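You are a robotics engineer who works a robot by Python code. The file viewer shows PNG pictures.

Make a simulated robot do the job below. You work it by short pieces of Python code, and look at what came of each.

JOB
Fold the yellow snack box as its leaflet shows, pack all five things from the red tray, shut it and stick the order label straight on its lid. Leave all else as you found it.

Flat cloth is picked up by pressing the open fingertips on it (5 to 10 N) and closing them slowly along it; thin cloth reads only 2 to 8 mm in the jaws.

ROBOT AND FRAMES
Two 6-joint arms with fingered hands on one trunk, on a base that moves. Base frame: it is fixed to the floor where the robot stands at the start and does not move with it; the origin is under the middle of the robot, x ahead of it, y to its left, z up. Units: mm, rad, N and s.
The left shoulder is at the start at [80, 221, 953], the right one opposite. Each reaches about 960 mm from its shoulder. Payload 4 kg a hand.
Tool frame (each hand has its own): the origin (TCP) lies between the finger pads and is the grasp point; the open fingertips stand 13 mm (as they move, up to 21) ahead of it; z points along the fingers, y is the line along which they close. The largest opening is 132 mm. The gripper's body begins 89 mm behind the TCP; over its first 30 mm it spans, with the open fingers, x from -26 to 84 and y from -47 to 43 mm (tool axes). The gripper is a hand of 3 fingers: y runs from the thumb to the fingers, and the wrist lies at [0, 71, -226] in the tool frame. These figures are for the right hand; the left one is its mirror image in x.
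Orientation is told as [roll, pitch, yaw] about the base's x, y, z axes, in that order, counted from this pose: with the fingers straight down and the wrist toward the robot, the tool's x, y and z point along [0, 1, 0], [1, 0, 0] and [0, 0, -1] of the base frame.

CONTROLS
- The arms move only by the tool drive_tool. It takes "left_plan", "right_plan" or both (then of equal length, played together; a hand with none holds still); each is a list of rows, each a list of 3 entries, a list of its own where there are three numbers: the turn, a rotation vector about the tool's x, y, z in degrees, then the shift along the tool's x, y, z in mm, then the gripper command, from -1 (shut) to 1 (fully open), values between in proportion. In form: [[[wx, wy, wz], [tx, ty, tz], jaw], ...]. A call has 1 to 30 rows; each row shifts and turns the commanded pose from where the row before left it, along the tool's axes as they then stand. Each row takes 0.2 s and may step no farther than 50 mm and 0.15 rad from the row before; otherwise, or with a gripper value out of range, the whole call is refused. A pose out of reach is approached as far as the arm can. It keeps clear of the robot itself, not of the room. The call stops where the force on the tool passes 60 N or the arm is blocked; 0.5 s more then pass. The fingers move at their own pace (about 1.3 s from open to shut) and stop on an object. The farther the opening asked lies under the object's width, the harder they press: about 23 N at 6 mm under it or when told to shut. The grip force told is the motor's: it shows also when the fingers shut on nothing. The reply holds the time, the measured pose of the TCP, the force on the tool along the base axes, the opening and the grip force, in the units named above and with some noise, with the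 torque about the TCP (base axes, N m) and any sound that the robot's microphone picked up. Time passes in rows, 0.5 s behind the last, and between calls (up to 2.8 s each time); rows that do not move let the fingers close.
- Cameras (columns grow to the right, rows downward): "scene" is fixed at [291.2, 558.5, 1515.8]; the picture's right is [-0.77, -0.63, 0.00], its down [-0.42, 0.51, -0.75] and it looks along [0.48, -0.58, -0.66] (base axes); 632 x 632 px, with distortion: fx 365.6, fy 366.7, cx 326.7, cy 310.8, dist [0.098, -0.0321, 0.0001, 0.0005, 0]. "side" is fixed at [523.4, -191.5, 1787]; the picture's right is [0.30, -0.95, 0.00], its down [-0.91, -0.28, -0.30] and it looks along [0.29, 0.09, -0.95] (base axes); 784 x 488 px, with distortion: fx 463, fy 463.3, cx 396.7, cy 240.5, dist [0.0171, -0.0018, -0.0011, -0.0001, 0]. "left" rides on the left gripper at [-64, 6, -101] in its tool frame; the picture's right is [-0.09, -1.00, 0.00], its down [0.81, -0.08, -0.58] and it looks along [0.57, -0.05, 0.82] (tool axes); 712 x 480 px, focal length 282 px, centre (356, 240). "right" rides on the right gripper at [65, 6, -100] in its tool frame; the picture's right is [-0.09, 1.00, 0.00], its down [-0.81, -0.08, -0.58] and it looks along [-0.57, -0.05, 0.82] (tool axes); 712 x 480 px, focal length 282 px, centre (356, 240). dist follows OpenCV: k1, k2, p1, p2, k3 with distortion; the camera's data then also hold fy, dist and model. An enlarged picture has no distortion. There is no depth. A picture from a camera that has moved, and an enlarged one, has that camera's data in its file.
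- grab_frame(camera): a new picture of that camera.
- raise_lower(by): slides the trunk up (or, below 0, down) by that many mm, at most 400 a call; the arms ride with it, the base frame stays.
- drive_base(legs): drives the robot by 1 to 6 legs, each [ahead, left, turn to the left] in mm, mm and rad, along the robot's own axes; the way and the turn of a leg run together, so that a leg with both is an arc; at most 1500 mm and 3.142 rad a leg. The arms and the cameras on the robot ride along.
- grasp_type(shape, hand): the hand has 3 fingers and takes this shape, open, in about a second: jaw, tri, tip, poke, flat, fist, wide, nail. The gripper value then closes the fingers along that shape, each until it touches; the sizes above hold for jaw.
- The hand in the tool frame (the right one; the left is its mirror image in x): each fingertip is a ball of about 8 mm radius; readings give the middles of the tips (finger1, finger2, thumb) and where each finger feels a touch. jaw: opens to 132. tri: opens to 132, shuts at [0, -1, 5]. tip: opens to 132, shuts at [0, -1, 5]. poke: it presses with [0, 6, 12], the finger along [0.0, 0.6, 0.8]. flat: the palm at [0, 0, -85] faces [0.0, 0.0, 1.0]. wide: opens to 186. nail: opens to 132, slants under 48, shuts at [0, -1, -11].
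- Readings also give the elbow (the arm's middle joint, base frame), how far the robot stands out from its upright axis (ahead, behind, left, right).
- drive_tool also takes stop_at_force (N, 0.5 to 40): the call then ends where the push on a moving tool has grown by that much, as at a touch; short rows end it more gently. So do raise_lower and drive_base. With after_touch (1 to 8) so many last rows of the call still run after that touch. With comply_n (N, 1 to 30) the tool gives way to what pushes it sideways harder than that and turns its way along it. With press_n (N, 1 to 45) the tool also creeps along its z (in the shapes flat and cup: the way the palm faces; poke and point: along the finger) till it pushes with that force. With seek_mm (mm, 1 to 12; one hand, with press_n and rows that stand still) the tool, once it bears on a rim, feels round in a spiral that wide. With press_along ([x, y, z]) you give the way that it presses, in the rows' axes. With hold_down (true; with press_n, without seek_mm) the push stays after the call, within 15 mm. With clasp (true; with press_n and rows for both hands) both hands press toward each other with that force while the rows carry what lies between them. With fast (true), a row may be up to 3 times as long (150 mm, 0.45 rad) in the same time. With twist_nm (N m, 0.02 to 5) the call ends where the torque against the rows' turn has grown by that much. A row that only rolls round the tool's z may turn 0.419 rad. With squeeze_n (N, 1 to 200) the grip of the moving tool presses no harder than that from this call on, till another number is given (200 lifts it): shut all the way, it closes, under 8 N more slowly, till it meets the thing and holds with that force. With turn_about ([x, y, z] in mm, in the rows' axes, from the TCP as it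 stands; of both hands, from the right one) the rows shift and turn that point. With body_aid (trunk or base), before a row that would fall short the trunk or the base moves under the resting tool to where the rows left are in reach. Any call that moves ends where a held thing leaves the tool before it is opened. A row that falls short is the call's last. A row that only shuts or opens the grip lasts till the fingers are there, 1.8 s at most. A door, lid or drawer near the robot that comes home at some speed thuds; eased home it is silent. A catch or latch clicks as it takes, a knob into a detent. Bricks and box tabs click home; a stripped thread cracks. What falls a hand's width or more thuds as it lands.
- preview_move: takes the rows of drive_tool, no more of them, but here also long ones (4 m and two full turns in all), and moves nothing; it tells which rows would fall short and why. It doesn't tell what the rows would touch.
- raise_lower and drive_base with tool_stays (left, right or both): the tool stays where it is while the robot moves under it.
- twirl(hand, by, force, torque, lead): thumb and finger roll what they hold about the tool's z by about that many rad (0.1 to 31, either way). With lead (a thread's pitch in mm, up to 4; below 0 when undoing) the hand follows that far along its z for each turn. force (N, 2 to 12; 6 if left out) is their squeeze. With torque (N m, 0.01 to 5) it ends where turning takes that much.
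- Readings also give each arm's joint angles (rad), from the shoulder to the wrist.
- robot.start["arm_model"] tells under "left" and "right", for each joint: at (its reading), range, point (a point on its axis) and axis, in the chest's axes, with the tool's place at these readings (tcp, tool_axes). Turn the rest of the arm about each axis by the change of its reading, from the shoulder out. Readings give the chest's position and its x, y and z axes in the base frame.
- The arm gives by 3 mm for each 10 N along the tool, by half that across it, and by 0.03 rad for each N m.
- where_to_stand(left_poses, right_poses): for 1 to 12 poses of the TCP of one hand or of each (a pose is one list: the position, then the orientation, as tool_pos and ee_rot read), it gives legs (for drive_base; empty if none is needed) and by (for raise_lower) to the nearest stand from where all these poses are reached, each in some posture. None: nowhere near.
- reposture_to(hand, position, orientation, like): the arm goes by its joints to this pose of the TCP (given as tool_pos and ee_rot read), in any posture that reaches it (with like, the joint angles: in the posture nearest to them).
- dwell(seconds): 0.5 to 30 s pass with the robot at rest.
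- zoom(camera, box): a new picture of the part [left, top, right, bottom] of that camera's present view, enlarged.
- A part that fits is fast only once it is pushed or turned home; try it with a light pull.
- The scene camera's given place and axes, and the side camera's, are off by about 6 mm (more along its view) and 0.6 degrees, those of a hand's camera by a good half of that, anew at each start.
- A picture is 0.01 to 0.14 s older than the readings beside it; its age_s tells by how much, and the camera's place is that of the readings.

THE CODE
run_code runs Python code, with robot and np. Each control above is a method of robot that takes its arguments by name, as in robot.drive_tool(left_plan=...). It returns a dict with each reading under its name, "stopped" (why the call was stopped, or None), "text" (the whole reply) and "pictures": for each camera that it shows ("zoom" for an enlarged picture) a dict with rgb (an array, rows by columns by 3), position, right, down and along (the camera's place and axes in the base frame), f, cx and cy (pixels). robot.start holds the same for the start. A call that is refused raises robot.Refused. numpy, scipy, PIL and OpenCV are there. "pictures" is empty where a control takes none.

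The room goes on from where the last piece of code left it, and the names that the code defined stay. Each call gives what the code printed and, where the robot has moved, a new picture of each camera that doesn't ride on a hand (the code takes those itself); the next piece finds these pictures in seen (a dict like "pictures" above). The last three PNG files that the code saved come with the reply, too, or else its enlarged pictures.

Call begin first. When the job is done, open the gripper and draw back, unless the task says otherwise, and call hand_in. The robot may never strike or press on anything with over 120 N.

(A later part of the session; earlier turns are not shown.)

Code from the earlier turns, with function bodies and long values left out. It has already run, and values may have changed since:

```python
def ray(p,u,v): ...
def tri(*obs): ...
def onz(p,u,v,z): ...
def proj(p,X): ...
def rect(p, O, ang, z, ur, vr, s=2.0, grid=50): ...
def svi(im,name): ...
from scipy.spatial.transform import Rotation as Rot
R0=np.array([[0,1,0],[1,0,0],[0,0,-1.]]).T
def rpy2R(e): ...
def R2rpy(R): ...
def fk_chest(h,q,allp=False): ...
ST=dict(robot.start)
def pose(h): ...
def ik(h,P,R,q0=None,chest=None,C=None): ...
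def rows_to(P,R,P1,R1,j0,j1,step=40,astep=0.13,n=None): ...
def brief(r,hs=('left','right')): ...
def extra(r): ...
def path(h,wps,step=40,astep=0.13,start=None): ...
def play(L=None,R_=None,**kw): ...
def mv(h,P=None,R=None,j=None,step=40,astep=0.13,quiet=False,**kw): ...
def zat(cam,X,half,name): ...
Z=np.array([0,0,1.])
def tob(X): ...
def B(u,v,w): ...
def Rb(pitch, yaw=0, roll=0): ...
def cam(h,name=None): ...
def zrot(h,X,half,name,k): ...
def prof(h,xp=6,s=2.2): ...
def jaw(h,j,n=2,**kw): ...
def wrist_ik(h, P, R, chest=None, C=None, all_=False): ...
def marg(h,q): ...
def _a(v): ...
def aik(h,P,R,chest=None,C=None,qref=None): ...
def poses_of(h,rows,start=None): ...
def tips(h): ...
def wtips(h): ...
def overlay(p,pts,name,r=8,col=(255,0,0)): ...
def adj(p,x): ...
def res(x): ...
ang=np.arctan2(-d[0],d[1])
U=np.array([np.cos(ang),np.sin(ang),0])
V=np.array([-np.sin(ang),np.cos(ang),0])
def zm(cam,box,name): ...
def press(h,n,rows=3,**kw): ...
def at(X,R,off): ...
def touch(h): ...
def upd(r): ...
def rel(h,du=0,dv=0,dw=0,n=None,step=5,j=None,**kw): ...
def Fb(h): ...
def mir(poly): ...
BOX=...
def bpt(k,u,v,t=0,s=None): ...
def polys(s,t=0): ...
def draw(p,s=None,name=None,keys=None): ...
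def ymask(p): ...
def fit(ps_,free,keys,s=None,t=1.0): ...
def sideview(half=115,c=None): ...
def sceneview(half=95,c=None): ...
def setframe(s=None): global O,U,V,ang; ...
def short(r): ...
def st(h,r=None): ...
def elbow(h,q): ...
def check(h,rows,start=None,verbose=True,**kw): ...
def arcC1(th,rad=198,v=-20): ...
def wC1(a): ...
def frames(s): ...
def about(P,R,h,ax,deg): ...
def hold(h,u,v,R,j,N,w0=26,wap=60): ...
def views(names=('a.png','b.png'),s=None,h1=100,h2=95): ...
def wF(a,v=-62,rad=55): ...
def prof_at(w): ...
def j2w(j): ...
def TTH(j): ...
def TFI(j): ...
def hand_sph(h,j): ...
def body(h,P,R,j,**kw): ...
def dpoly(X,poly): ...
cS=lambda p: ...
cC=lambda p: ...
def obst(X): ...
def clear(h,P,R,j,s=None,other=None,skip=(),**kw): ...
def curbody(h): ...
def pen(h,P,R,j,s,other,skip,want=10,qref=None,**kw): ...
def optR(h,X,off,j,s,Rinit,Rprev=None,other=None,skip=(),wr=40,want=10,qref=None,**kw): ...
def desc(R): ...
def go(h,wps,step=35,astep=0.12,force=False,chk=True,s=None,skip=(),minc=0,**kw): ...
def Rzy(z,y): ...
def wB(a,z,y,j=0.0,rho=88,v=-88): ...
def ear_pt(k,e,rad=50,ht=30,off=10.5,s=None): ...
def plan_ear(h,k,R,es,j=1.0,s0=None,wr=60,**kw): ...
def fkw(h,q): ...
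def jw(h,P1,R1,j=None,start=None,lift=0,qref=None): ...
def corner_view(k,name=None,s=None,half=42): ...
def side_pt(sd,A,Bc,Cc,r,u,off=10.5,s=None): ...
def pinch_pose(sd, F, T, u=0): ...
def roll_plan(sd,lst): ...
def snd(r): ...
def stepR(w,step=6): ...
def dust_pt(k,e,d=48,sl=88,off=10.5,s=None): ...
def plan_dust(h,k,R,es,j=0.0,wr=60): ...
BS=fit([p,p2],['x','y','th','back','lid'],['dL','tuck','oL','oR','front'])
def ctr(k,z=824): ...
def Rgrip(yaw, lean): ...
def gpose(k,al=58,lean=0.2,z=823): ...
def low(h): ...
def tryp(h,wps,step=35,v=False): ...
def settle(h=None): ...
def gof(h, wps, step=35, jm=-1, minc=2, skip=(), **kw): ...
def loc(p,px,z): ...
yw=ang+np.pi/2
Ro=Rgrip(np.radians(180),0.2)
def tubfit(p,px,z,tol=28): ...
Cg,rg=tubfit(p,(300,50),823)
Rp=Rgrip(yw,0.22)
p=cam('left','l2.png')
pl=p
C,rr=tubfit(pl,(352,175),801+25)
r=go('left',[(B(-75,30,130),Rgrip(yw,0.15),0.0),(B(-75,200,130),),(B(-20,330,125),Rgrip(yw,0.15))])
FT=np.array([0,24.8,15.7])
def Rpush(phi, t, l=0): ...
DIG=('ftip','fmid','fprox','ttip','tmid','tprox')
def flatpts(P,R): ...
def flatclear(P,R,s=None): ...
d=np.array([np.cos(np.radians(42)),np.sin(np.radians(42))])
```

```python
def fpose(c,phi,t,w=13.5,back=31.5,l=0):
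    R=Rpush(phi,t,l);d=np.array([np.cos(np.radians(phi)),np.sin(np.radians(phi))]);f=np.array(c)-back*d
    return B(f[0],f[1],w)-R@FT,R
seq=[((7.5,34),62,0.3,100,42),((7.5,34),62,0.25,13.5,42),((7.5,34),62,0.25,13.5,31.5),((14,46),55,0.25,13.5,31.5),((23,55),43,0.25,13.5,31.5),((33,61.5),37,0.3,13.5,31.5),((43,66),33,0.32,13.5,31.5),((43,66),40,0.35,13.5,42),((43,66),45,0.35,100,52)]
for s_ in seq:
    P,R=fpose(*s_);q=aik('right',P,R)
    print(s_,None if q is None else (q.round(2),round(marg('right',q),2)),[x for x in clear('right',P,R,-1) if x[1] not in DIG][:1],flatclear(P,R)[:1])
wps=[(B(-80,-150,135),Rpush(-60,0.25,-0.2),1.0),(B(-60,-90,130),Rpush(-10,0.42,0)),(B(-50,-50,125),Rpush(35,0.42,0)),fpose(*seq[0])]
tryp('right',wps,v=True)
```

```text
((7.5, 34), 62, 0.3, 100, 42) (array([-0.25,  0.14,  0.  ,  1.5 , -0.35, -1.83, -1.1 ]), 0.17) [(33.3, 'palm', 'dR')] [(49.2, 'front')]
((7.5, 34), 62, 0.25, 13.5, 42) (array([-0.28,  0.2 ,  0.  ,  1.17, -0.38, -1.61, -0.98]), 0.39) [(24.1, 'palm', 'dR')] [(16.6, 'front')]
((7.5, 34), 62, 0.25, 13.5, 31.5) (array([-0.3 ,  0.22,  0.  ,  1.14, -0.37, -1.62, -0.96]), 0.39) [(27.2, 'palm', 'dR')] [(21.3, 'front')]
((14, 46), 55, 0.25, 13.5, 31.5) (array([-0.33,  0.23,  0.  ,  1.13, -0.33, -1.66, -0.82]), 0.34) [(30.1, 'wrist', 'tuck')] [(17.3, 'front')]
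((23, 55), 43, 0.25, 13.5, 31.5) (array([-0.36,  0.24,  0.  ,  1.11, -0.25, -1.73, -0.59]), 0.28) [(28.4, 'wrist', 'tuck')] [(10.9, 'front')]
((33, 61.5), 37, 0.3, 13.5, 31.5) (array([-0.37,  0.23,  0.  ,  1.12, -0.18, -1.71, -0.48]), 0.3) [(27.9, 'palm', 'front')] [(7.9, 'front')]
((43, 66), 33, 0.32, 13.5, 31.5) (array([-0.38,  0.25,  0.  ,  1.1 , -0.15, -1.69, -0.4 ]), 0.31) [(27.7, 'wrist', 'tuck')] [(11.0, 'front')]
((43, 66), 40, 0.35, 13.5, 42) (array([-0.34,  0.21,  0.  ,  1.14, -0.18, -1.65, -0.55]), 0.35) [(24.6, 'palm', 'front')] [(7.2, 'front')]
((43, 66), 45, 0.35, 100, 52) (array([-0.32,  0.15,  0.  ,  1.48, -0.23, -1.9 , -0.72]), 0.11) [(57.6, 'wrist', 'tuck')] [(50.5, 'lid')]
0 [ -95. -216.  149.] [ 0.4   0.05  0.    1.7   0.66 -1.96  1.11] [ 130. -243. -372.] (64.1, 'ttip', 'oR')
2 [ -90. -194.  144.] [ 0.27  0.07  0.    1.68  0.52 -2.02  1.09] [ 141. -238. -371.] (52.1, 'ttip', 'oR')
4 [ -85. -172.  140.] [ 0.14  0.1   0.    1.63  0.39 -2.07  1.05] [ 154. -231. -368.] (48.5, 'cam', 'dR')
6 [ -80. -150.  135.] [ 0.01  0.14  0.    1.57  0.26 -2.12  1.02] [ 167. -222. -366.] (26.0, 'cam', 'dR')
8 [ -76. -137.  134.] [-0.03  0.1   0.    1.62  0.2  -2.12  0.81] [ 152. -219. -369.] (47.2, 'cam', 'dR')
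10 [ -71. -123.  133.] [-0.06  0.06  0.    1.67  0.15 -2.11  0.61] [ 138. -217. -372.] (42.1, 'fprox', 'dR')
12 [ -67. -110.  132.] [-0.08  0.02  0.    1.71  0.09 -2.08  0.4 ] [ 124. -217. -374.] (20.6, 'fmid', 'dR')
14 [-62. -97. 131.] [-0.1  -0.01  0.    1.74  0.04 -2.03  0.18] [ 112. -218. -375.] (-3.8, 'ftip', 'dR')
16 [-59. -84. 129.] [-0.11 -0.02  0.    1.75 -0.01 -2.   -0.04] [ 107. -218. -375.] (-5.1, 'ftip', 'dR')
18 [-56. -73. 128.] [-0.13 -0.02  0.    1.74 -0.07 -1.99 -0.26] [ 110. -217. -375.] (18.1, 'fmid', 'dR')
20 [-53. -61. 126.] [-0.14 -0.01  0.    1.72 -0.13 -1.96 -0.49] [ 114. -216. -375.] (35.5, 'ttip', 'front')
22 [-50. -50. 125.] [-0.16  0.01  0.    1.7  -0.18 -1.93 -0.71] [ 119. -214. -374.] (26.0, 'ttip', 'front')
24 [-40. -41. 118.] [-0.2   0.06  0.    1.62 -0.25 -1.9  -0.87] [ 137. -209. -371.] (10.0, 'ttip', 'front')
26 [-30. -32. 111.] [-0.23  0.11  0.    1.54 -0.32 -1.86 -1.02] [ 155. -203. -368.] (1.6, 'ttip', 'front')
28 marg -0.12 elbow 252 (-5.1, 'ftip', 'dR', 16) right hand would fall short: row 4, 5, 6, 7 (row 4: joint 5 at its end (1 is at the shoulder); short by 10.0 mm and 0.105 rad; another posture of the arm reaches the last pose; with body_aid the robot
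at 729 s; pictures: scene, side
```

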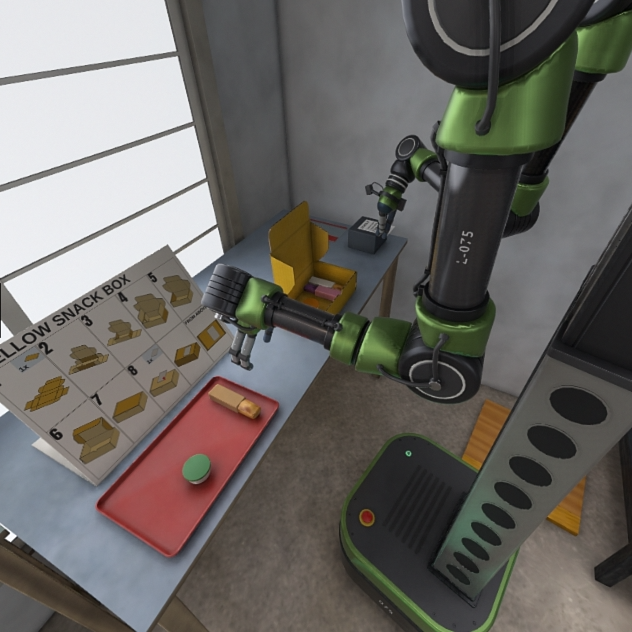

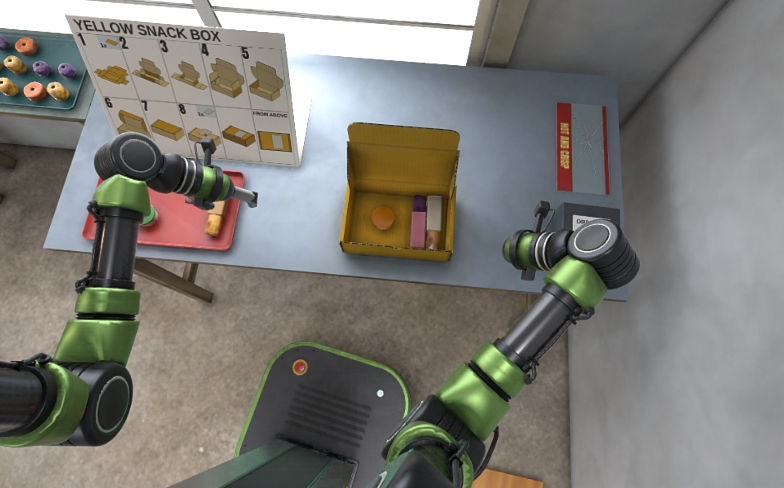

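```python
def Rzl(phi,fu,fv=0):
    z=fu*U+fv*V-Z;z/=np.linalg.norm(z);y=np.cos(np.radians(phi))*U+np.sin(np.radians(phi))*V
    # heading kept by the shortest swing from straight down
    ax=np.cross(-Z,z);s=np.linalg.norm(ax);Rs=Rot.from_rotvec(ax/s*np.arcsin(s)).as_matrix() if s>1e-9 else np.eye(3)
    return Rs@Rot.from_euler('z',ang+np.radians(phi)).as_matrix()@R0
wps=[(B(-80,-170,135),Rzl(-85,0.42),1.0),(B(-65,-110,130),Rzl(-40,0.52)),(B(-55,-60,130),Rzl(10,0.5)),(B(-45,-40,125),Rzl(45,0.35,0.1)),fpose(*seq[0])]
tryp('right',wps)
r=gof('right',wps)
settle('right')
r=gof('right',[fpose((7.5,34),62,0.25,40,42)],step=15);settle('right')
r=mv('right',*fpose(*seq[1]),step=4,stop_at_force=2,quiet=True);st('right',r);print(low('right'))
p=cam('right','r.png')
```

```text
28 marg 0.05 elbow 246 (-2.4, 'ftip', 'dR', 14) every row is in reach
r tcp [-24.8 -29.6 107.5] w 0.0 F [0.3 0.  0.4] touch [] 
   margin 0.05 (33.3, 'palm', 'dR', 27)
r tcp [-24.7 -29.5 107.3] w 0.0 F [-0.4 -0.5 -0.1] touch [] 
r tcp [-25.7 -26.8  49.7] w 0.0 F [-0.   0.4  0.1] touch [] 
   margin 0.21 (24.2, 'palm', 'dR', 2)
r tcp [-25.6 -26.7  50. ] w 0.0 F [-0.5 -0.4 -0.1] touch [] 
r tcp [-24.6 -28.8  21.5] w 0.0 F [ 0.8 -0.4  0.6] touch [] 
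[[-22.1, 1.7, 12.5], [-0.5, -8.9, 12.2], [-14.1, -9.0, 26.5]]
at 740 s; pictures: scene, side, r.png
```

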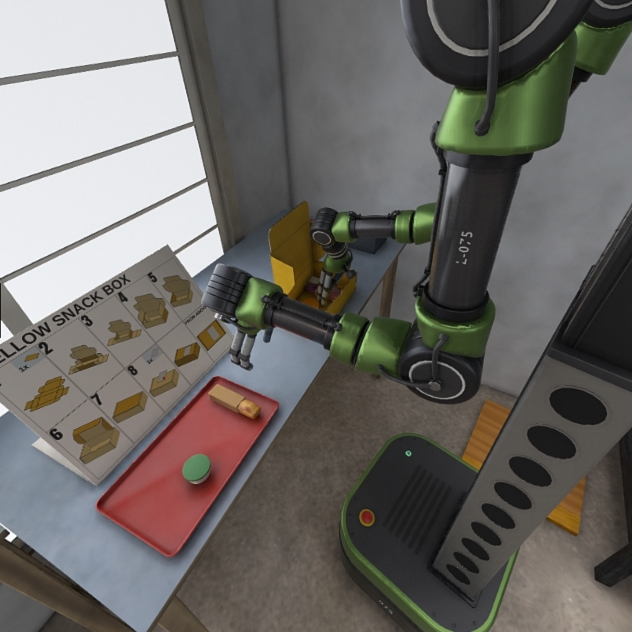

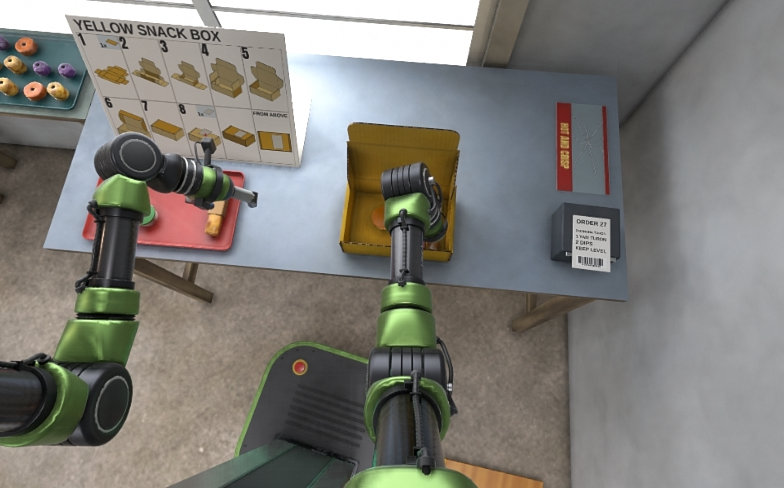

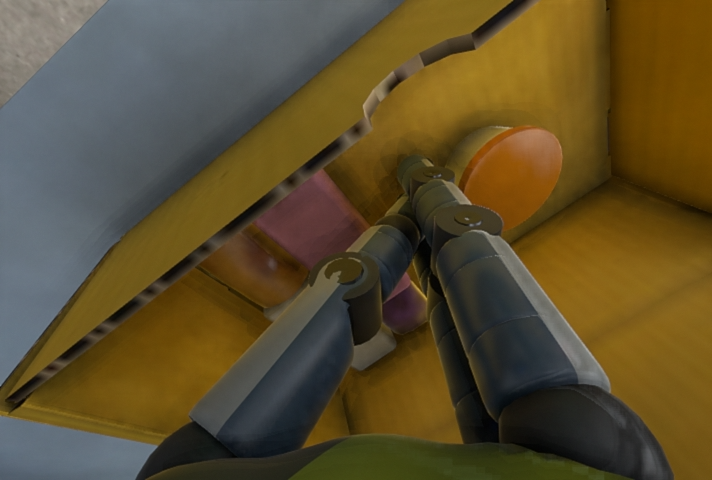

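```python
r=gof('right',[fpose(*s_) for s_ in seq[2:7]],step=4,stop_at_force=3)
p=cam('right','r.png')
r=gof('right',[fpose(*seq[7]),fpose((43,66),45,0.35,50,48),fpose(*seq[8])],step=15)
r=gof('right',[(B(-50,-50,125),Rzl(45,0.4,0.05)),(B(-65,-130,130),Rzl(50,0.42)),(B(-80,-230,140),Rzl(55,0.42))])
p1,p2=views(('a.png','b.png'))
```

```text
r tcp [-9.1 33.4 19.9] w 0.0 F [ 0.6  0.2 -0.1] touch [] 
   margin 0.28 (24.6, 'palm', 'dR', 0)
r tcp [-12.3   9.3 108.1] w 0.0 F [0.8 0.  1.4] touch [] 
   margin 0.11 (24.6, 'palm', 'front', 1)
r tcp [ -82.7 -230.1  139.9] w 0.0 F [-0.3  0.3  0.1] touch [] 
   margin 0.11 (63.8, 'palm', 'dR', 0)
at 749 s; pictures: scene, side, r.png, a.png, b.png
```

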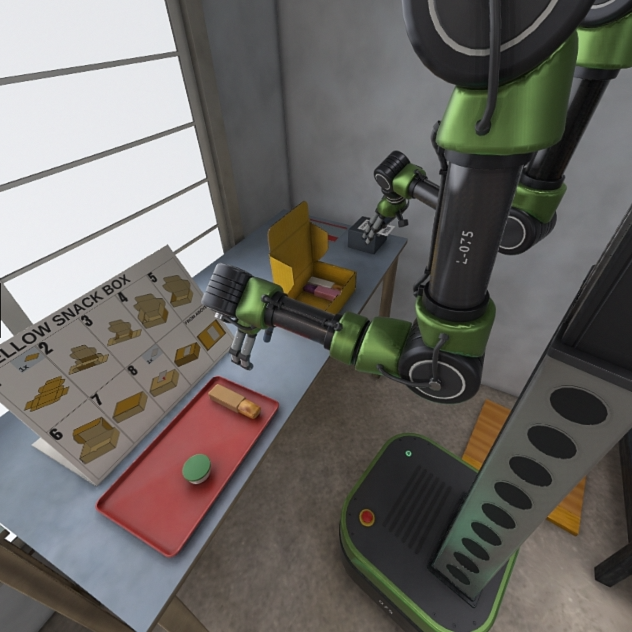

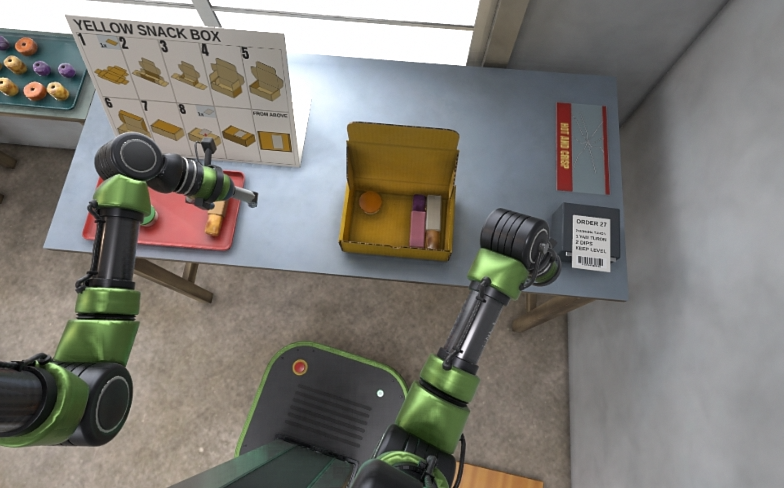

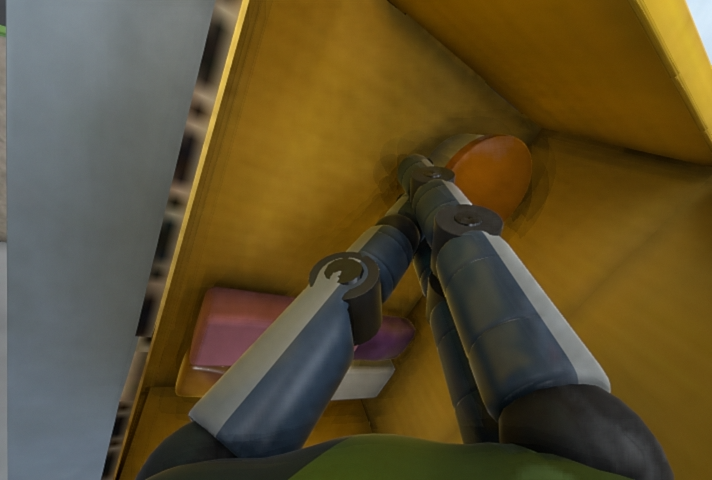

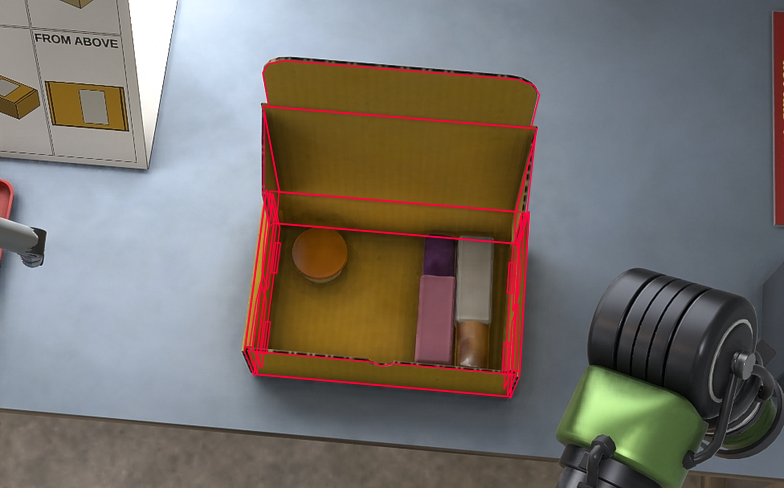

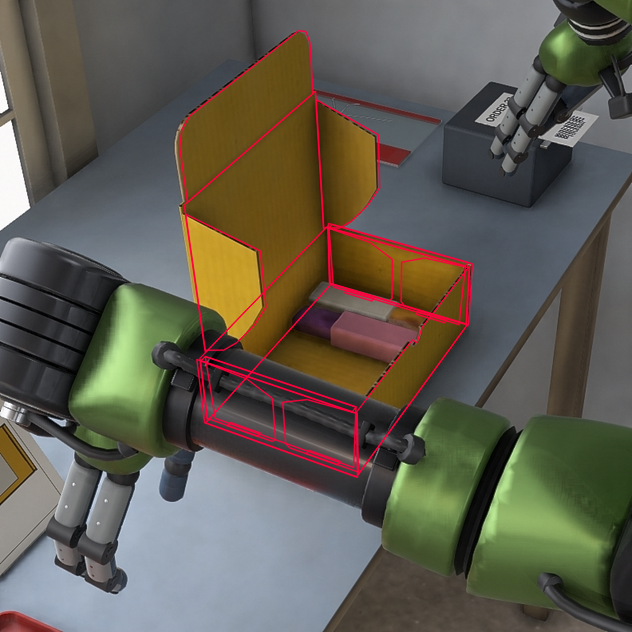

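```python
s=fit([p1,p2],['x','y','th','lid'],['tuck','oL','oR','front']);print(s if s is not None else BS)
```

```text
{'x': 854.2, 'y': -88.7, 'th': 12.5, 'lid': -1.7} inl 0.84
{'front': 90.31370970022127, 'back': 90, 'lid': -1.7082069140744665, 'tuck': 0.0, 'eFL': 90, 'eBL': 90, 'oL': 90, 'sL': 90, 'iL': 90, 'dL': 95, 'eFR': 90, 'eBR': 90, 'oR': 90, 'sR': 90, 'iR': 90, 'dR': 91.5, 'x': 854.2422176923671, 'y': -88.7270446692158, 'th': 12.499424398012124, 'tilt': 0}
at 749 s; pictures: none, as the robot has not moved
```

```python
BS.update(s);setframe()
Co,ro=tubfit(p1,(320,252),826);print('orange',tob(Co),ro)
Rg=Rgrip(np.radians(170),0.08)
r=go('left',[(B(-10,420,110),Rgrip(np.radians(140),0.12),0.0),(np.r_[Cg[:2],850],Rg)])
settle('left')
p=cam('left','l.png');C2,r2=tubfit(p,(354,200),823);P,R=pose('left');print(tob(C2),r2,tob(P))
```

```text
orange [94.31 14.95 25.  ] 141.206039693164
l tcp [-33.4 556.1  48.4] w 65.1 F [-0.5  0.2 -0.6] touch [] 
   margin 0.47 ((35.1, 'ftip', 'table'), 10, 11)
l tcp [-32.1 556.2  48.5] w 65.1 F [-1.1  0.   0.1] touch [] 
[-33.36 559.19  22.  ] 24.478513219001538 [-32.13 556.16  48.5 ]
at 753 s; pictures: scene, side, l.png
```

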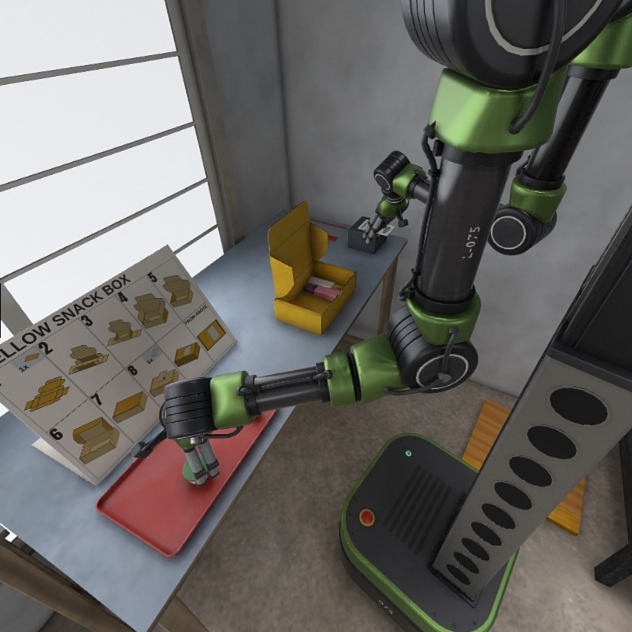

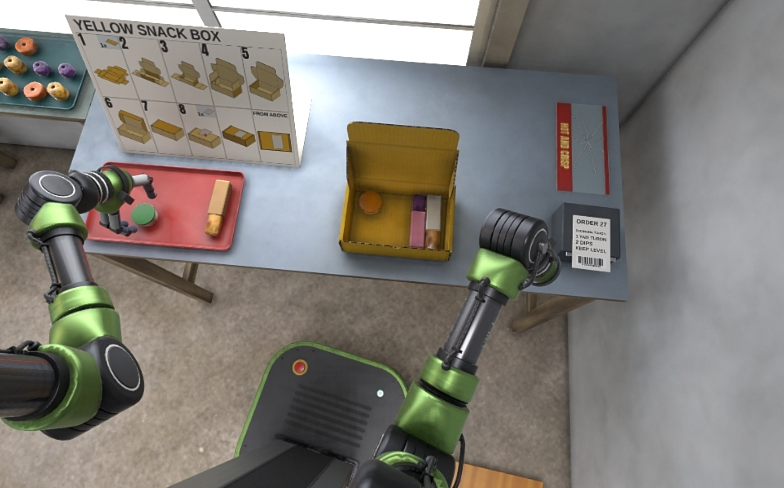

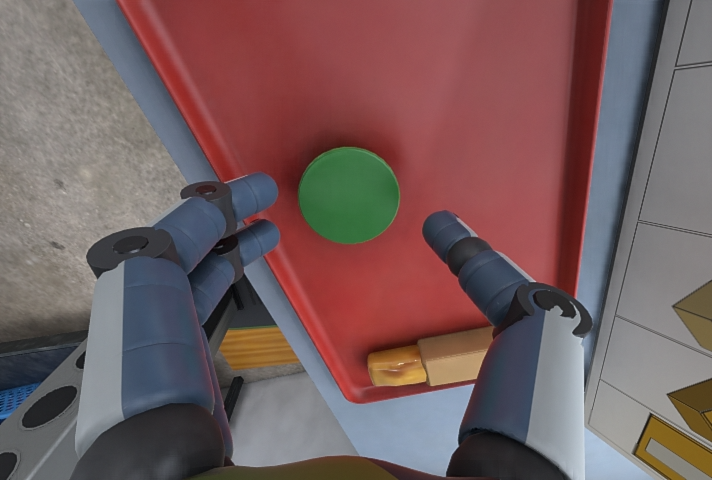

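```python
r=mv('left',np.r_[C2[:2],821.5],None,-0.03,step=3,stop_at_force=2,quiet=True);st('left',r)
r=jaw('left',-0.2,2,squeeze_n=7);st('left',r)
r=jaw('left',-1,3);st('left',r);gz=pose('left')[0][2]
p=cam('left','l.png')
r=rel('left',dw=40,step=8);st('left',r)
settle('left')
p=cam('left','l2.png')
Rp=Rgrip(ang+np.pi/2,0.08)
for u,v,w in [(-30,25,115),(-30,27,80),(-30,30,50),(-30,32,21)]:
    print(u,v,w,clear('left',B(u,v,w),Rp,-0.38)[:3],clear('left',B(u,v,w),Rp,-0.12)[:4])
```

```text
l tcp [-31.4 560.9  18.1] w 64.4 F [-1.2  0.7 -0.2] touch [] 
l tcp [-31.5 560.8  17.9] w 52.6 F [ 0.2 -0.2 -0.4] touch [] 
l tcp [-31.5 560.8  17.7] w 39.9 F [ 0.5 -1.1  0.3] touch [[-48.9, 576.5, 13.8], [-55.4, 561.4, 12.6], [-12.6, 553.4, 15.9]] 
l tcp [-32.2 561.3  60.5] w 38.6 F [ 0.   0.  -0.6] touch [[-50.3, 577.5, 57.0], [-55.6, 561.6, 56.1], [-11.9, 553.8, 58.9]] 
l tcp [-31.9 561.9  60.3] w 38.6 F [ 0.2  0.6 -0.3] touch [[-48.4, 578.7, 57.0], [-55.1, 562.7, 56.0], [-11.4, 554.2, 58.7]] 
-30 25 115 [(27.4, 'fprox', 'dL'), (27.9, 'fmid', 'dL'), (28.8, 'cam', 'tuck')] [(26.0, 'fprox', 'dL'), (26.5, 'fmid', 'dL'), (28.8, 'cam', 'tuck'), (29.7, 'cam', 'lid')]
-30 27 80 [(22.7, 'fmid', 'front'), (22.7, 'ftip', 'front'), (26.3, 'fmid', 'iL')] [(20.5, 'fmid', 'iL'), (20.5, 'fmid', 'sL'), (21.0, 'ftip', 'iL'), (21.0, 'ftip', 'sL')]
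-30 30 50 [(13.6, 'fprox', 'iL'), (13.6, 'fprox', 'sL'), (14.1, 'fmid', 'iL')] [(10.1, 'fmid', 'iL'), (10.1, 'fmid', 'sL'), (11.1, 'fprox', 'iL'), (11.1, 'fprox', 'sL')]
-30 32 21 [(4.1, 'ftip', 'base'), (4.3, 'ttip', 'base'), (7.1, 'ftip', 'table')] [(4.1, 'ftip', 'base'), (4.2, 'ttip', 'base'), (4.7, 'fprox', 'iL'), (5.2, 'fmid', 'iL')]
at 760 s; pictures: scene, side, l.png, l2.png
```

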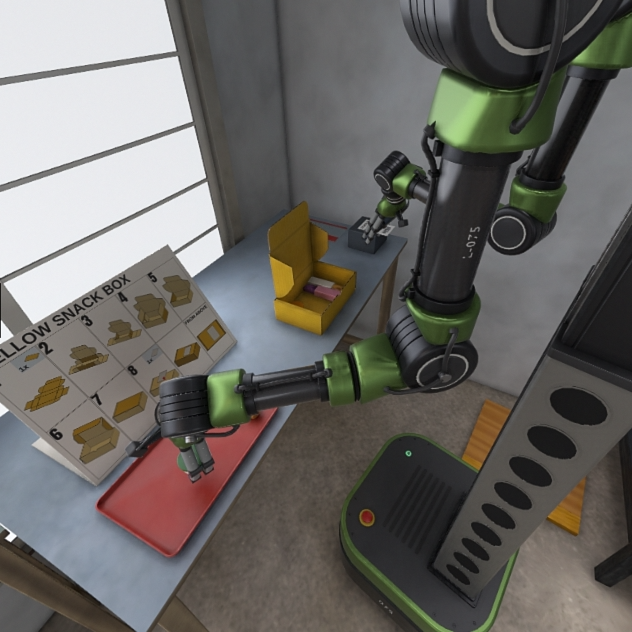

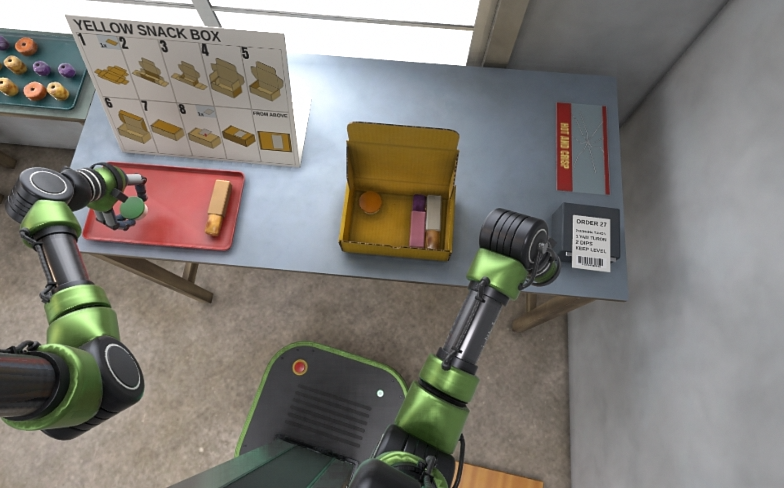

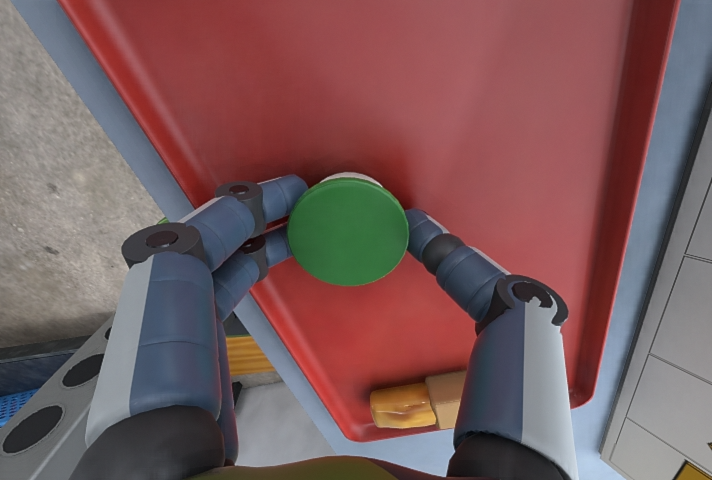

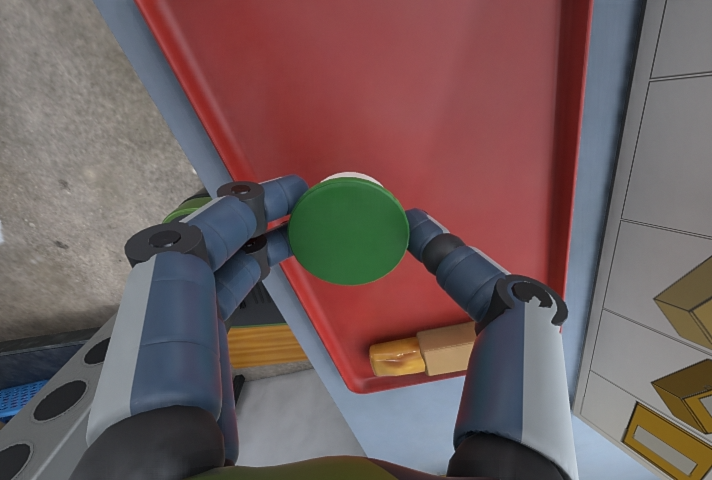

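```python
yw=ang+np.pi/2
r=go('left',[(B(-20,520,95),Rgrip(np.radians(160),0.1),-1),(B(-5,330,115),Rgrip(yw,0.12)),(B(-65,200,125),),(B(-65,40,122),Rp),(B(-32,26,110),Rp)],step=30)
settle('left')
r=go('left',[(B(-32,28,48),Rp)],step=12)
settle('left')
r=mv('left',B(-32,30,27),None,step=5,stop_at_force=2,quiet=True);st('left',r)
r=rel('left',dw=-15,step=1.5,stop_at_force=1.5);st('left',r)
r=jaw('left',-0.3,2);r=jaw('left',-0.12,2);st('left',r)
p=cam('left','l.png')
r=rel('left',du=0,dv=0,dw=30,step=7);st('left',r)
r=go('left',[(B(-30,24,80),None,None),(B(-20,12,118),Rgrip(yw,0.15),None)],step=20);settle()
p=cam('left','l2.png');pl=p
r=go('left',[(B(-75,30,130),Rgrip(yw,0.15),-0.2),(B(-75,200,130),),(B(-20,330,125),Rgrip(yw,0.15))])
```

```text
l tcp [-31.5  22.5 106.9] w 38.6 F [ 0.5 -0.4  0.3] touch [[-22.3, 44.1, 103.5], [-39.9, 44.3, 103.0], [-31.6, 0.7, 103.9]] 
   margin 0.43 ((30.6, 'cam', 'tuck'), 23, 24)
l tcp [-31.2  22.6 107.1] w 38.6 F [-0.5  0.4 -0.4] touch [[-22.6, 44.1, 104.3], [-39.9, 44.3, 102.6], [-30.5, 0.5, 104.3]] 
l tcp [-34.3  30.1  51.7] w 38.6 F [ 0.   0.  -0.3] touch [[-26.3, 51.0, 47.6], [-42.9, 51.1, 47.2], [-34.6, 8.4, 49.2]] 
   margin 0.85 ((16.1, 'fprox', 'front'), 4, 5)
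l tcp [-34.4  30.1  51.7] w 38.6 F [-0.2 -0.3  0.3] touch [[-25.8, 51.1, 48.1], [-43.5, 50.8, 46.8], [-33.9, 8.2, 50.1]] 
l tcp [-29.6  29.2  26.2] w 38.6 F [-0.5  0.2  0.1] touch [[-21.3, 49.7, 23.3], [-38.6, 49.8, 21.6], [-29.8, 7.8, 24.3]] 
l tcp [-29.2  29.4  18.4] w 39.0 F [0.2 0.1 1. ] touch [[-20.7, 50.6, 14.3], [-38.2, 50.5, 13.8], [-29.3, 7.3, 16.1]] stopped in row 8 (left hand): the force on the tool changed by as much
l tcp [-29.4  29.5  18.5] w 57.4 F [0.1 0.2 0. ] touch [] 
l tcp [-31.2  28.2  46.2] w 57.4 F [-0.  -0.2  0.1] touch [] 
l tcp [-18.8  13.  118.1] w 57.6 F [0.1 0.5 0.2] touch [] 
   margin 0.82 ((16.9, 'fmid', 'iL'), 0, 5)
l tcp [-17.4 330.1 127.3] w 52.5 F [-0.2 -0.2  0.7] touch [] 
   margin 0.43 ((39.0, 'ftip', 'front'), 0, 12)
at 779 s; pictures: scene, side, l.png, l2.png
```

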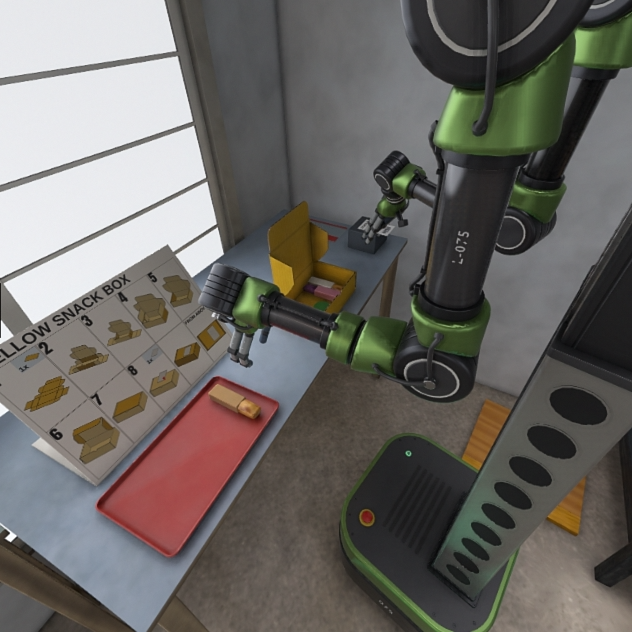

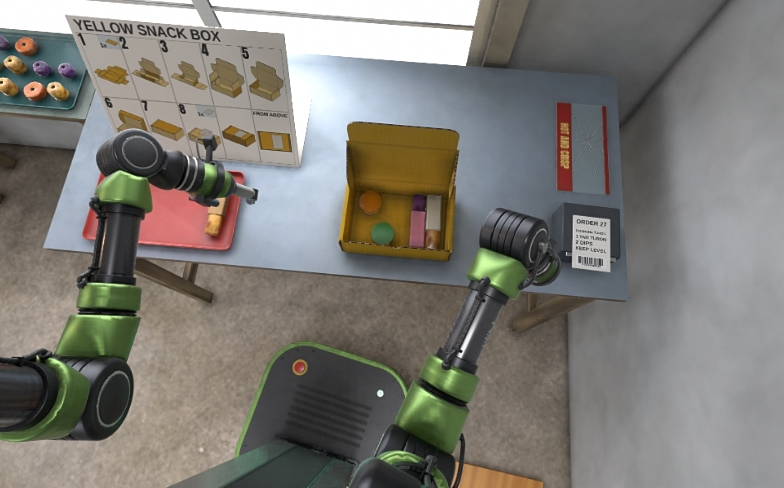

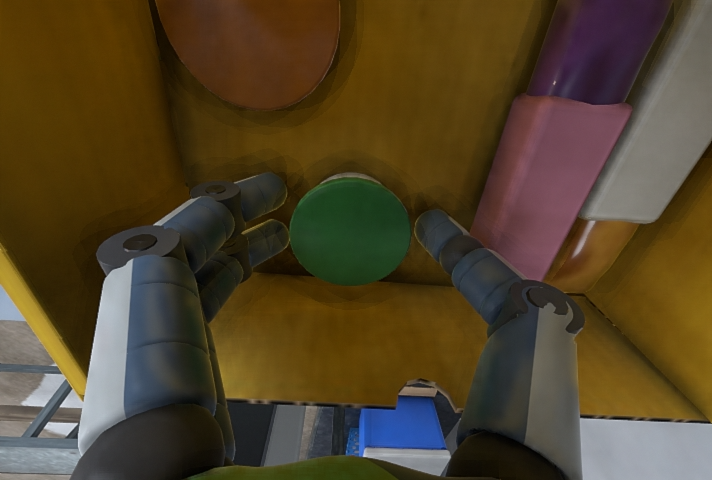

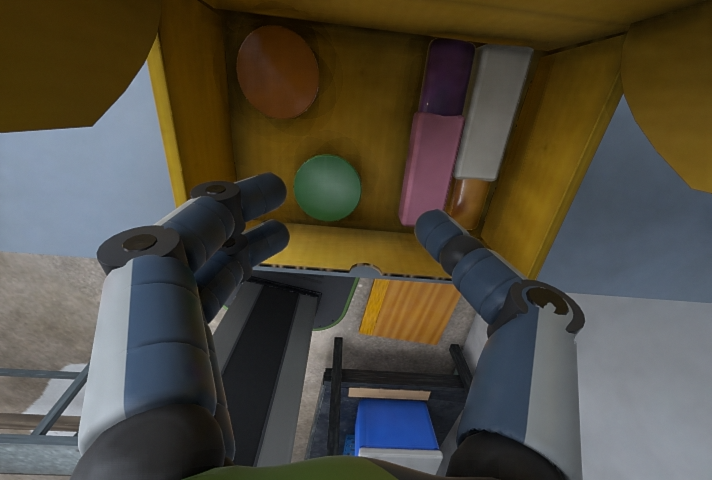

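```python
Cg2,rg=tubfit(pl,(328,187),826);print('green',tob(Cg2),rg)
for nm,px,w in [('or l',(236,68),25),('or r',(319,78),25),('or far',(275,26),25),('or near',(282,119),25),('pink l',(415,114),24),('pink l near',(402,222),24),('left wall',(232,140),3),('front',(330,227),3),('back',(360,28),3),('right',(520,100),3)]:
    print(nm,tob(onz(pl,*px,801+w)).round(1))
g0=tob(Cg2)[:2]-np.array([0,1.5])
seq=[(g0,90,0.2,100,41),(g0,90,0.2,13.5,41),(g0,90,0.2,13.5,31),((-33,63),95,0.2,13.5,31),((-33,63),95,0.2,13.5,41),((-30,63),85,0.25,100,55)]
for s_ in seq:
    P,R=fpose(*s_);q=aik('right',P,R)
    print(s_,None if q is None else (q.round(2),round(marg('right',q),2)),[x for x in clear('right',P,R,-1) if x[1] not in DIG][:2],flatclear(P,R)[:1])
```

```text
green [-26.78  31.15  25.  ] 18.642862681874966
or l [41.1 91.2 25. ]
or r [40.5 40.4 25. ]
or far [64.4 66.6 25. ]
or near [14.7 63.9 25. ]
pink l [ 25.6 -23.5  24. ]
pink l near [-51.9 -27.5  24. ]
left wall [ -5.  106.6   3. ]
front [-70.4  29.6   3. ]
back [72.2 17.1  3. ]
right [  41.  -101.6    3. ]
(array([-26.78,  29.65]), 90, 0.2, 100, 41) (array([-0.29,  0.14,  0.  ,  1.51, -0.5 , -1.67, -1.54]), 0.33) [(24.6, 'palm', 'dR'), (53.3, 'flange', 'dR')] [(30.9, 'dR')]
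(array([-26.78,  29.65]), 90, 0.2, 13.5, 41) (array([-0.29,  0.18,  0.  ,  1.2 , -0.5 , -1.44, -1.41]), 0.57) [(8.9, 'palm', 'dR'), (20.9, 'flange', 'dR')] [(17.7, 'iR')]
(array([-26.78,  29.65]), 90, 0.2, 13.5, 31) (array([-0.31,  0.18,  0.  ,  1.19, -0.5 , -1.45, -1.39]), 0.56) [(16.2, 'palm', 'dR'), (28.4, 'flange', 'dR')] [(23.1, 'front')]
((-33, 63), 95, 0.2, 13.5, 31) (array([-0.39,  0.19,  0.  ,  1.19, -0.5 , -1.44, -1.4 ]), 0.57) [(41.5, 'palm', 'front'), (43.4, 'cam', 'front')] [(19.8, 'front')]
((-33, 63), 95, 0.2, 13.5, 41) (array([-0.36,  0.18,  0.  ,  1.19, -0.5 , -1.43, -1.42]), 0.58) [(34.8, 'palm', 'dR'), (41.9, 'palm', 'front')] [(20.7, 'front')]
((-30, 63), 85, 0.25, 100, 55) (array([-0.31,  0.11,  0.  ,  1.54, -0.45, -1.72, -1.44]), 0.29) [(38.8, 'palm', 'dR'), (63.9, 'flange', 'dR')] [(29.7, 'front')]
at 779 s; pictures: none, as the robot has not moved
```

```python
X=np.mean([tob(onz(pl,*px,826)) for px in[(294,187),(361,188),(327,154),(329,221)]],0);print(X)
g0=X[:2]-np.array([0,1.5])
seq=[(g0,90,0.15,100,40),(g0,90,0.15,13.5,40),(g0,90,0.15,13.5,31),((-32,62),93,0.2,13.5,31),((-32,62),93,0.2,13.5,41),((-30,62),85,0.25,100,55)]
r=gof('right',[(B(-70,-130,130),Rzl(65,0.35),1.0),(B(-55,-40,125),Rzl(85,0.2,0.1)),fpose(*seq[0])])
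settle('right')
r=gof('right',[fpose(g0,90,0.15,40,40)],step=15);settle('right')
r=mv('right',*fpose(*seq[1]),step=4,stop_at_force=2,quiet=True);st('right',r);print(low('right'))
p=cam('right','r0.png')
r=gof('right',[fpose(*s_) for s_ in seq[2:4]],step=4,stop_at_force=3);print(low('right'))
r=gof('right',[fpose(*seq[4]),fpose((-32,62),90,0.2,50,46),fpose(*seq[5])],step=15)
r=gof('right',[(B(-55,-50,125),Rzl(70,0.35,0.05)),(B(-65,-130,130),Rzl(60,0.42)),(B(-80,-230,140),Rzl(55,0.42))])
p1,p2=views(('a.png','b.png'))
```

```text
[-29.63  31.65  25.  ]
r tcp [-29.8 -36.6 111. ] w 0.0 F [ 0.2  0.7 -0.3] touch [] 
   margin 0.32 (32.3, 'palm', 'dR', 8)
r tcp [-29.4 -36.5 110.8] w 0.0 F [-0.5 -0.1 -0.5] touch [] 
r tcp [-29.5 -36.3  52.1] w 0.0 F [-0.4 -0.3  1. ] touch [] 
   margin 0.35 (17.3, 'palm', 'dR', 3)
r tcp [-29.5 -36.3  52.2] w 0.0 F [-1.   0.6  0.6] touch [] 
r tcp [-31.4 -37.4  25. ] w 0.0 F [-0.3  0.6  0.6] touch [] 
[[-43.9, -10.6, 13.1], [-19.9, -9.5, 12.6], [-31.7, -14.6, 27.6]]
r tcp [-28.3   4.1  25.2] w 0.0 F [0.  0.6 0.1] touch [] 
   margin 0.53 (19.8, 'palm', 'dR', 0)
[[-42.0, 30.9, 14.8], [-18.1, 33.0, 14.2], [-29.5, 26.6, 29.0]]
r tcp [-37.  -20.2 108.9] w 0.0 F [ 0.2 -0.1  0.4] touch [] 
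   margin 0.28 (32.2, 'palm', 'dR', 4)
r tcp [ -79.  -231.3  138.1] w 0.0 F [ 0.6 -0.5  0.1] touch [] 
   margin 0.29 (49.1, 'palm', 'dR', 0)
at 793 s; pictures: scene, side, r0.png, a.png, b.png
```

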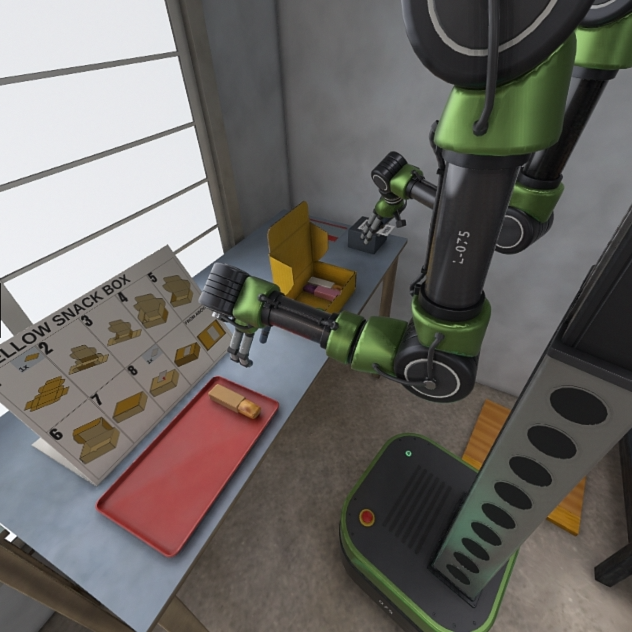

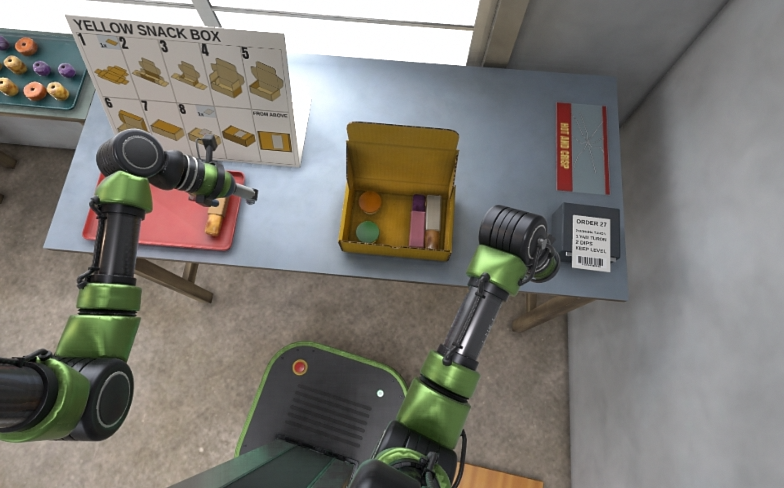

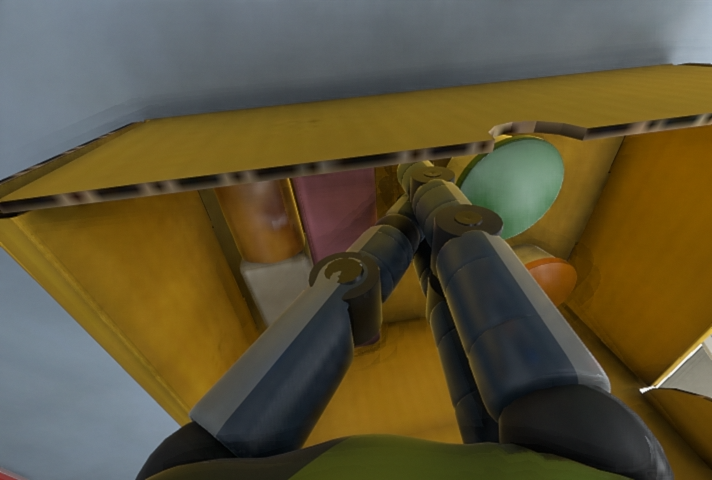

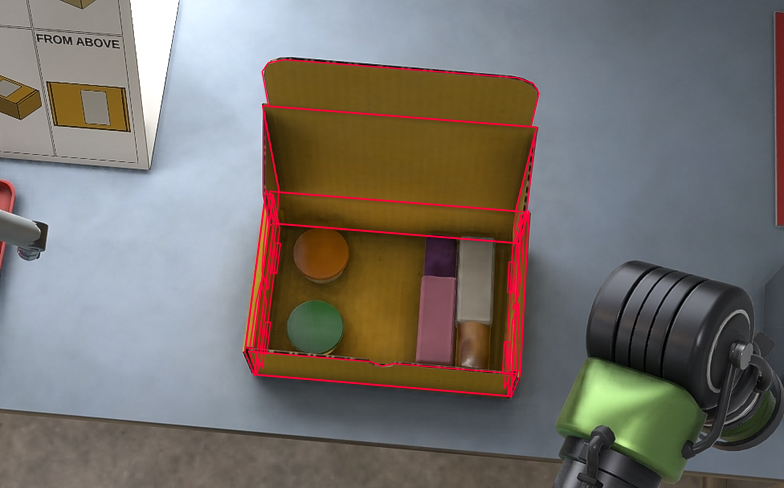

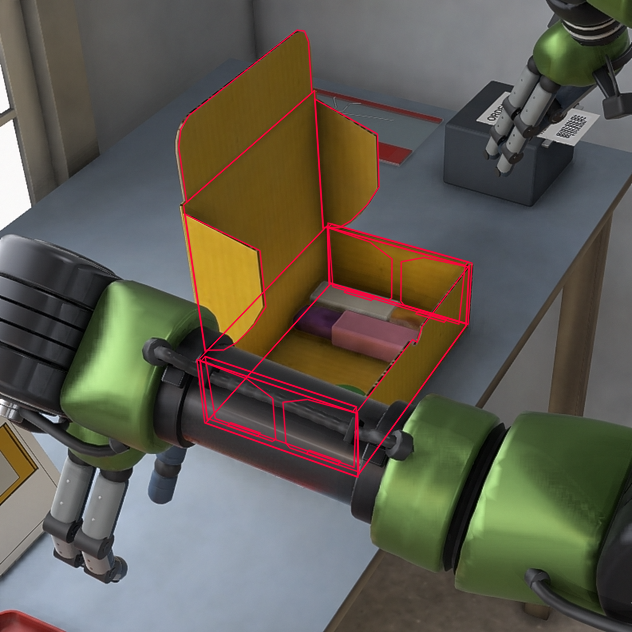

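```python
G,Rbn=gpose('brown',al=62);G=G-6*V+3*U
r=go('left',[(G+np.array([0,0,35]),Rbn,-0.3)])
settle('left')
p=cam('left','l.png')
P,R=pose('left');ey=R[:,1].copy();ey[2]=0;ey/=np.linalg.norm(ey);ea=np.cross(ey,Z)
```

```text
l tcp [ -2.2 405.8  56.1] w 46.0 F [-0.2  0.1  0.4] touch [] 
   margin 0.43 ((41.7, 'ftip', 'table'), 2, 3)
l tcp [ -2.1 405.8  56.3] w 46.2 F [-0.1  0.5  0.3] touch []
at 795 s; pictures: scene, side, l.png
```

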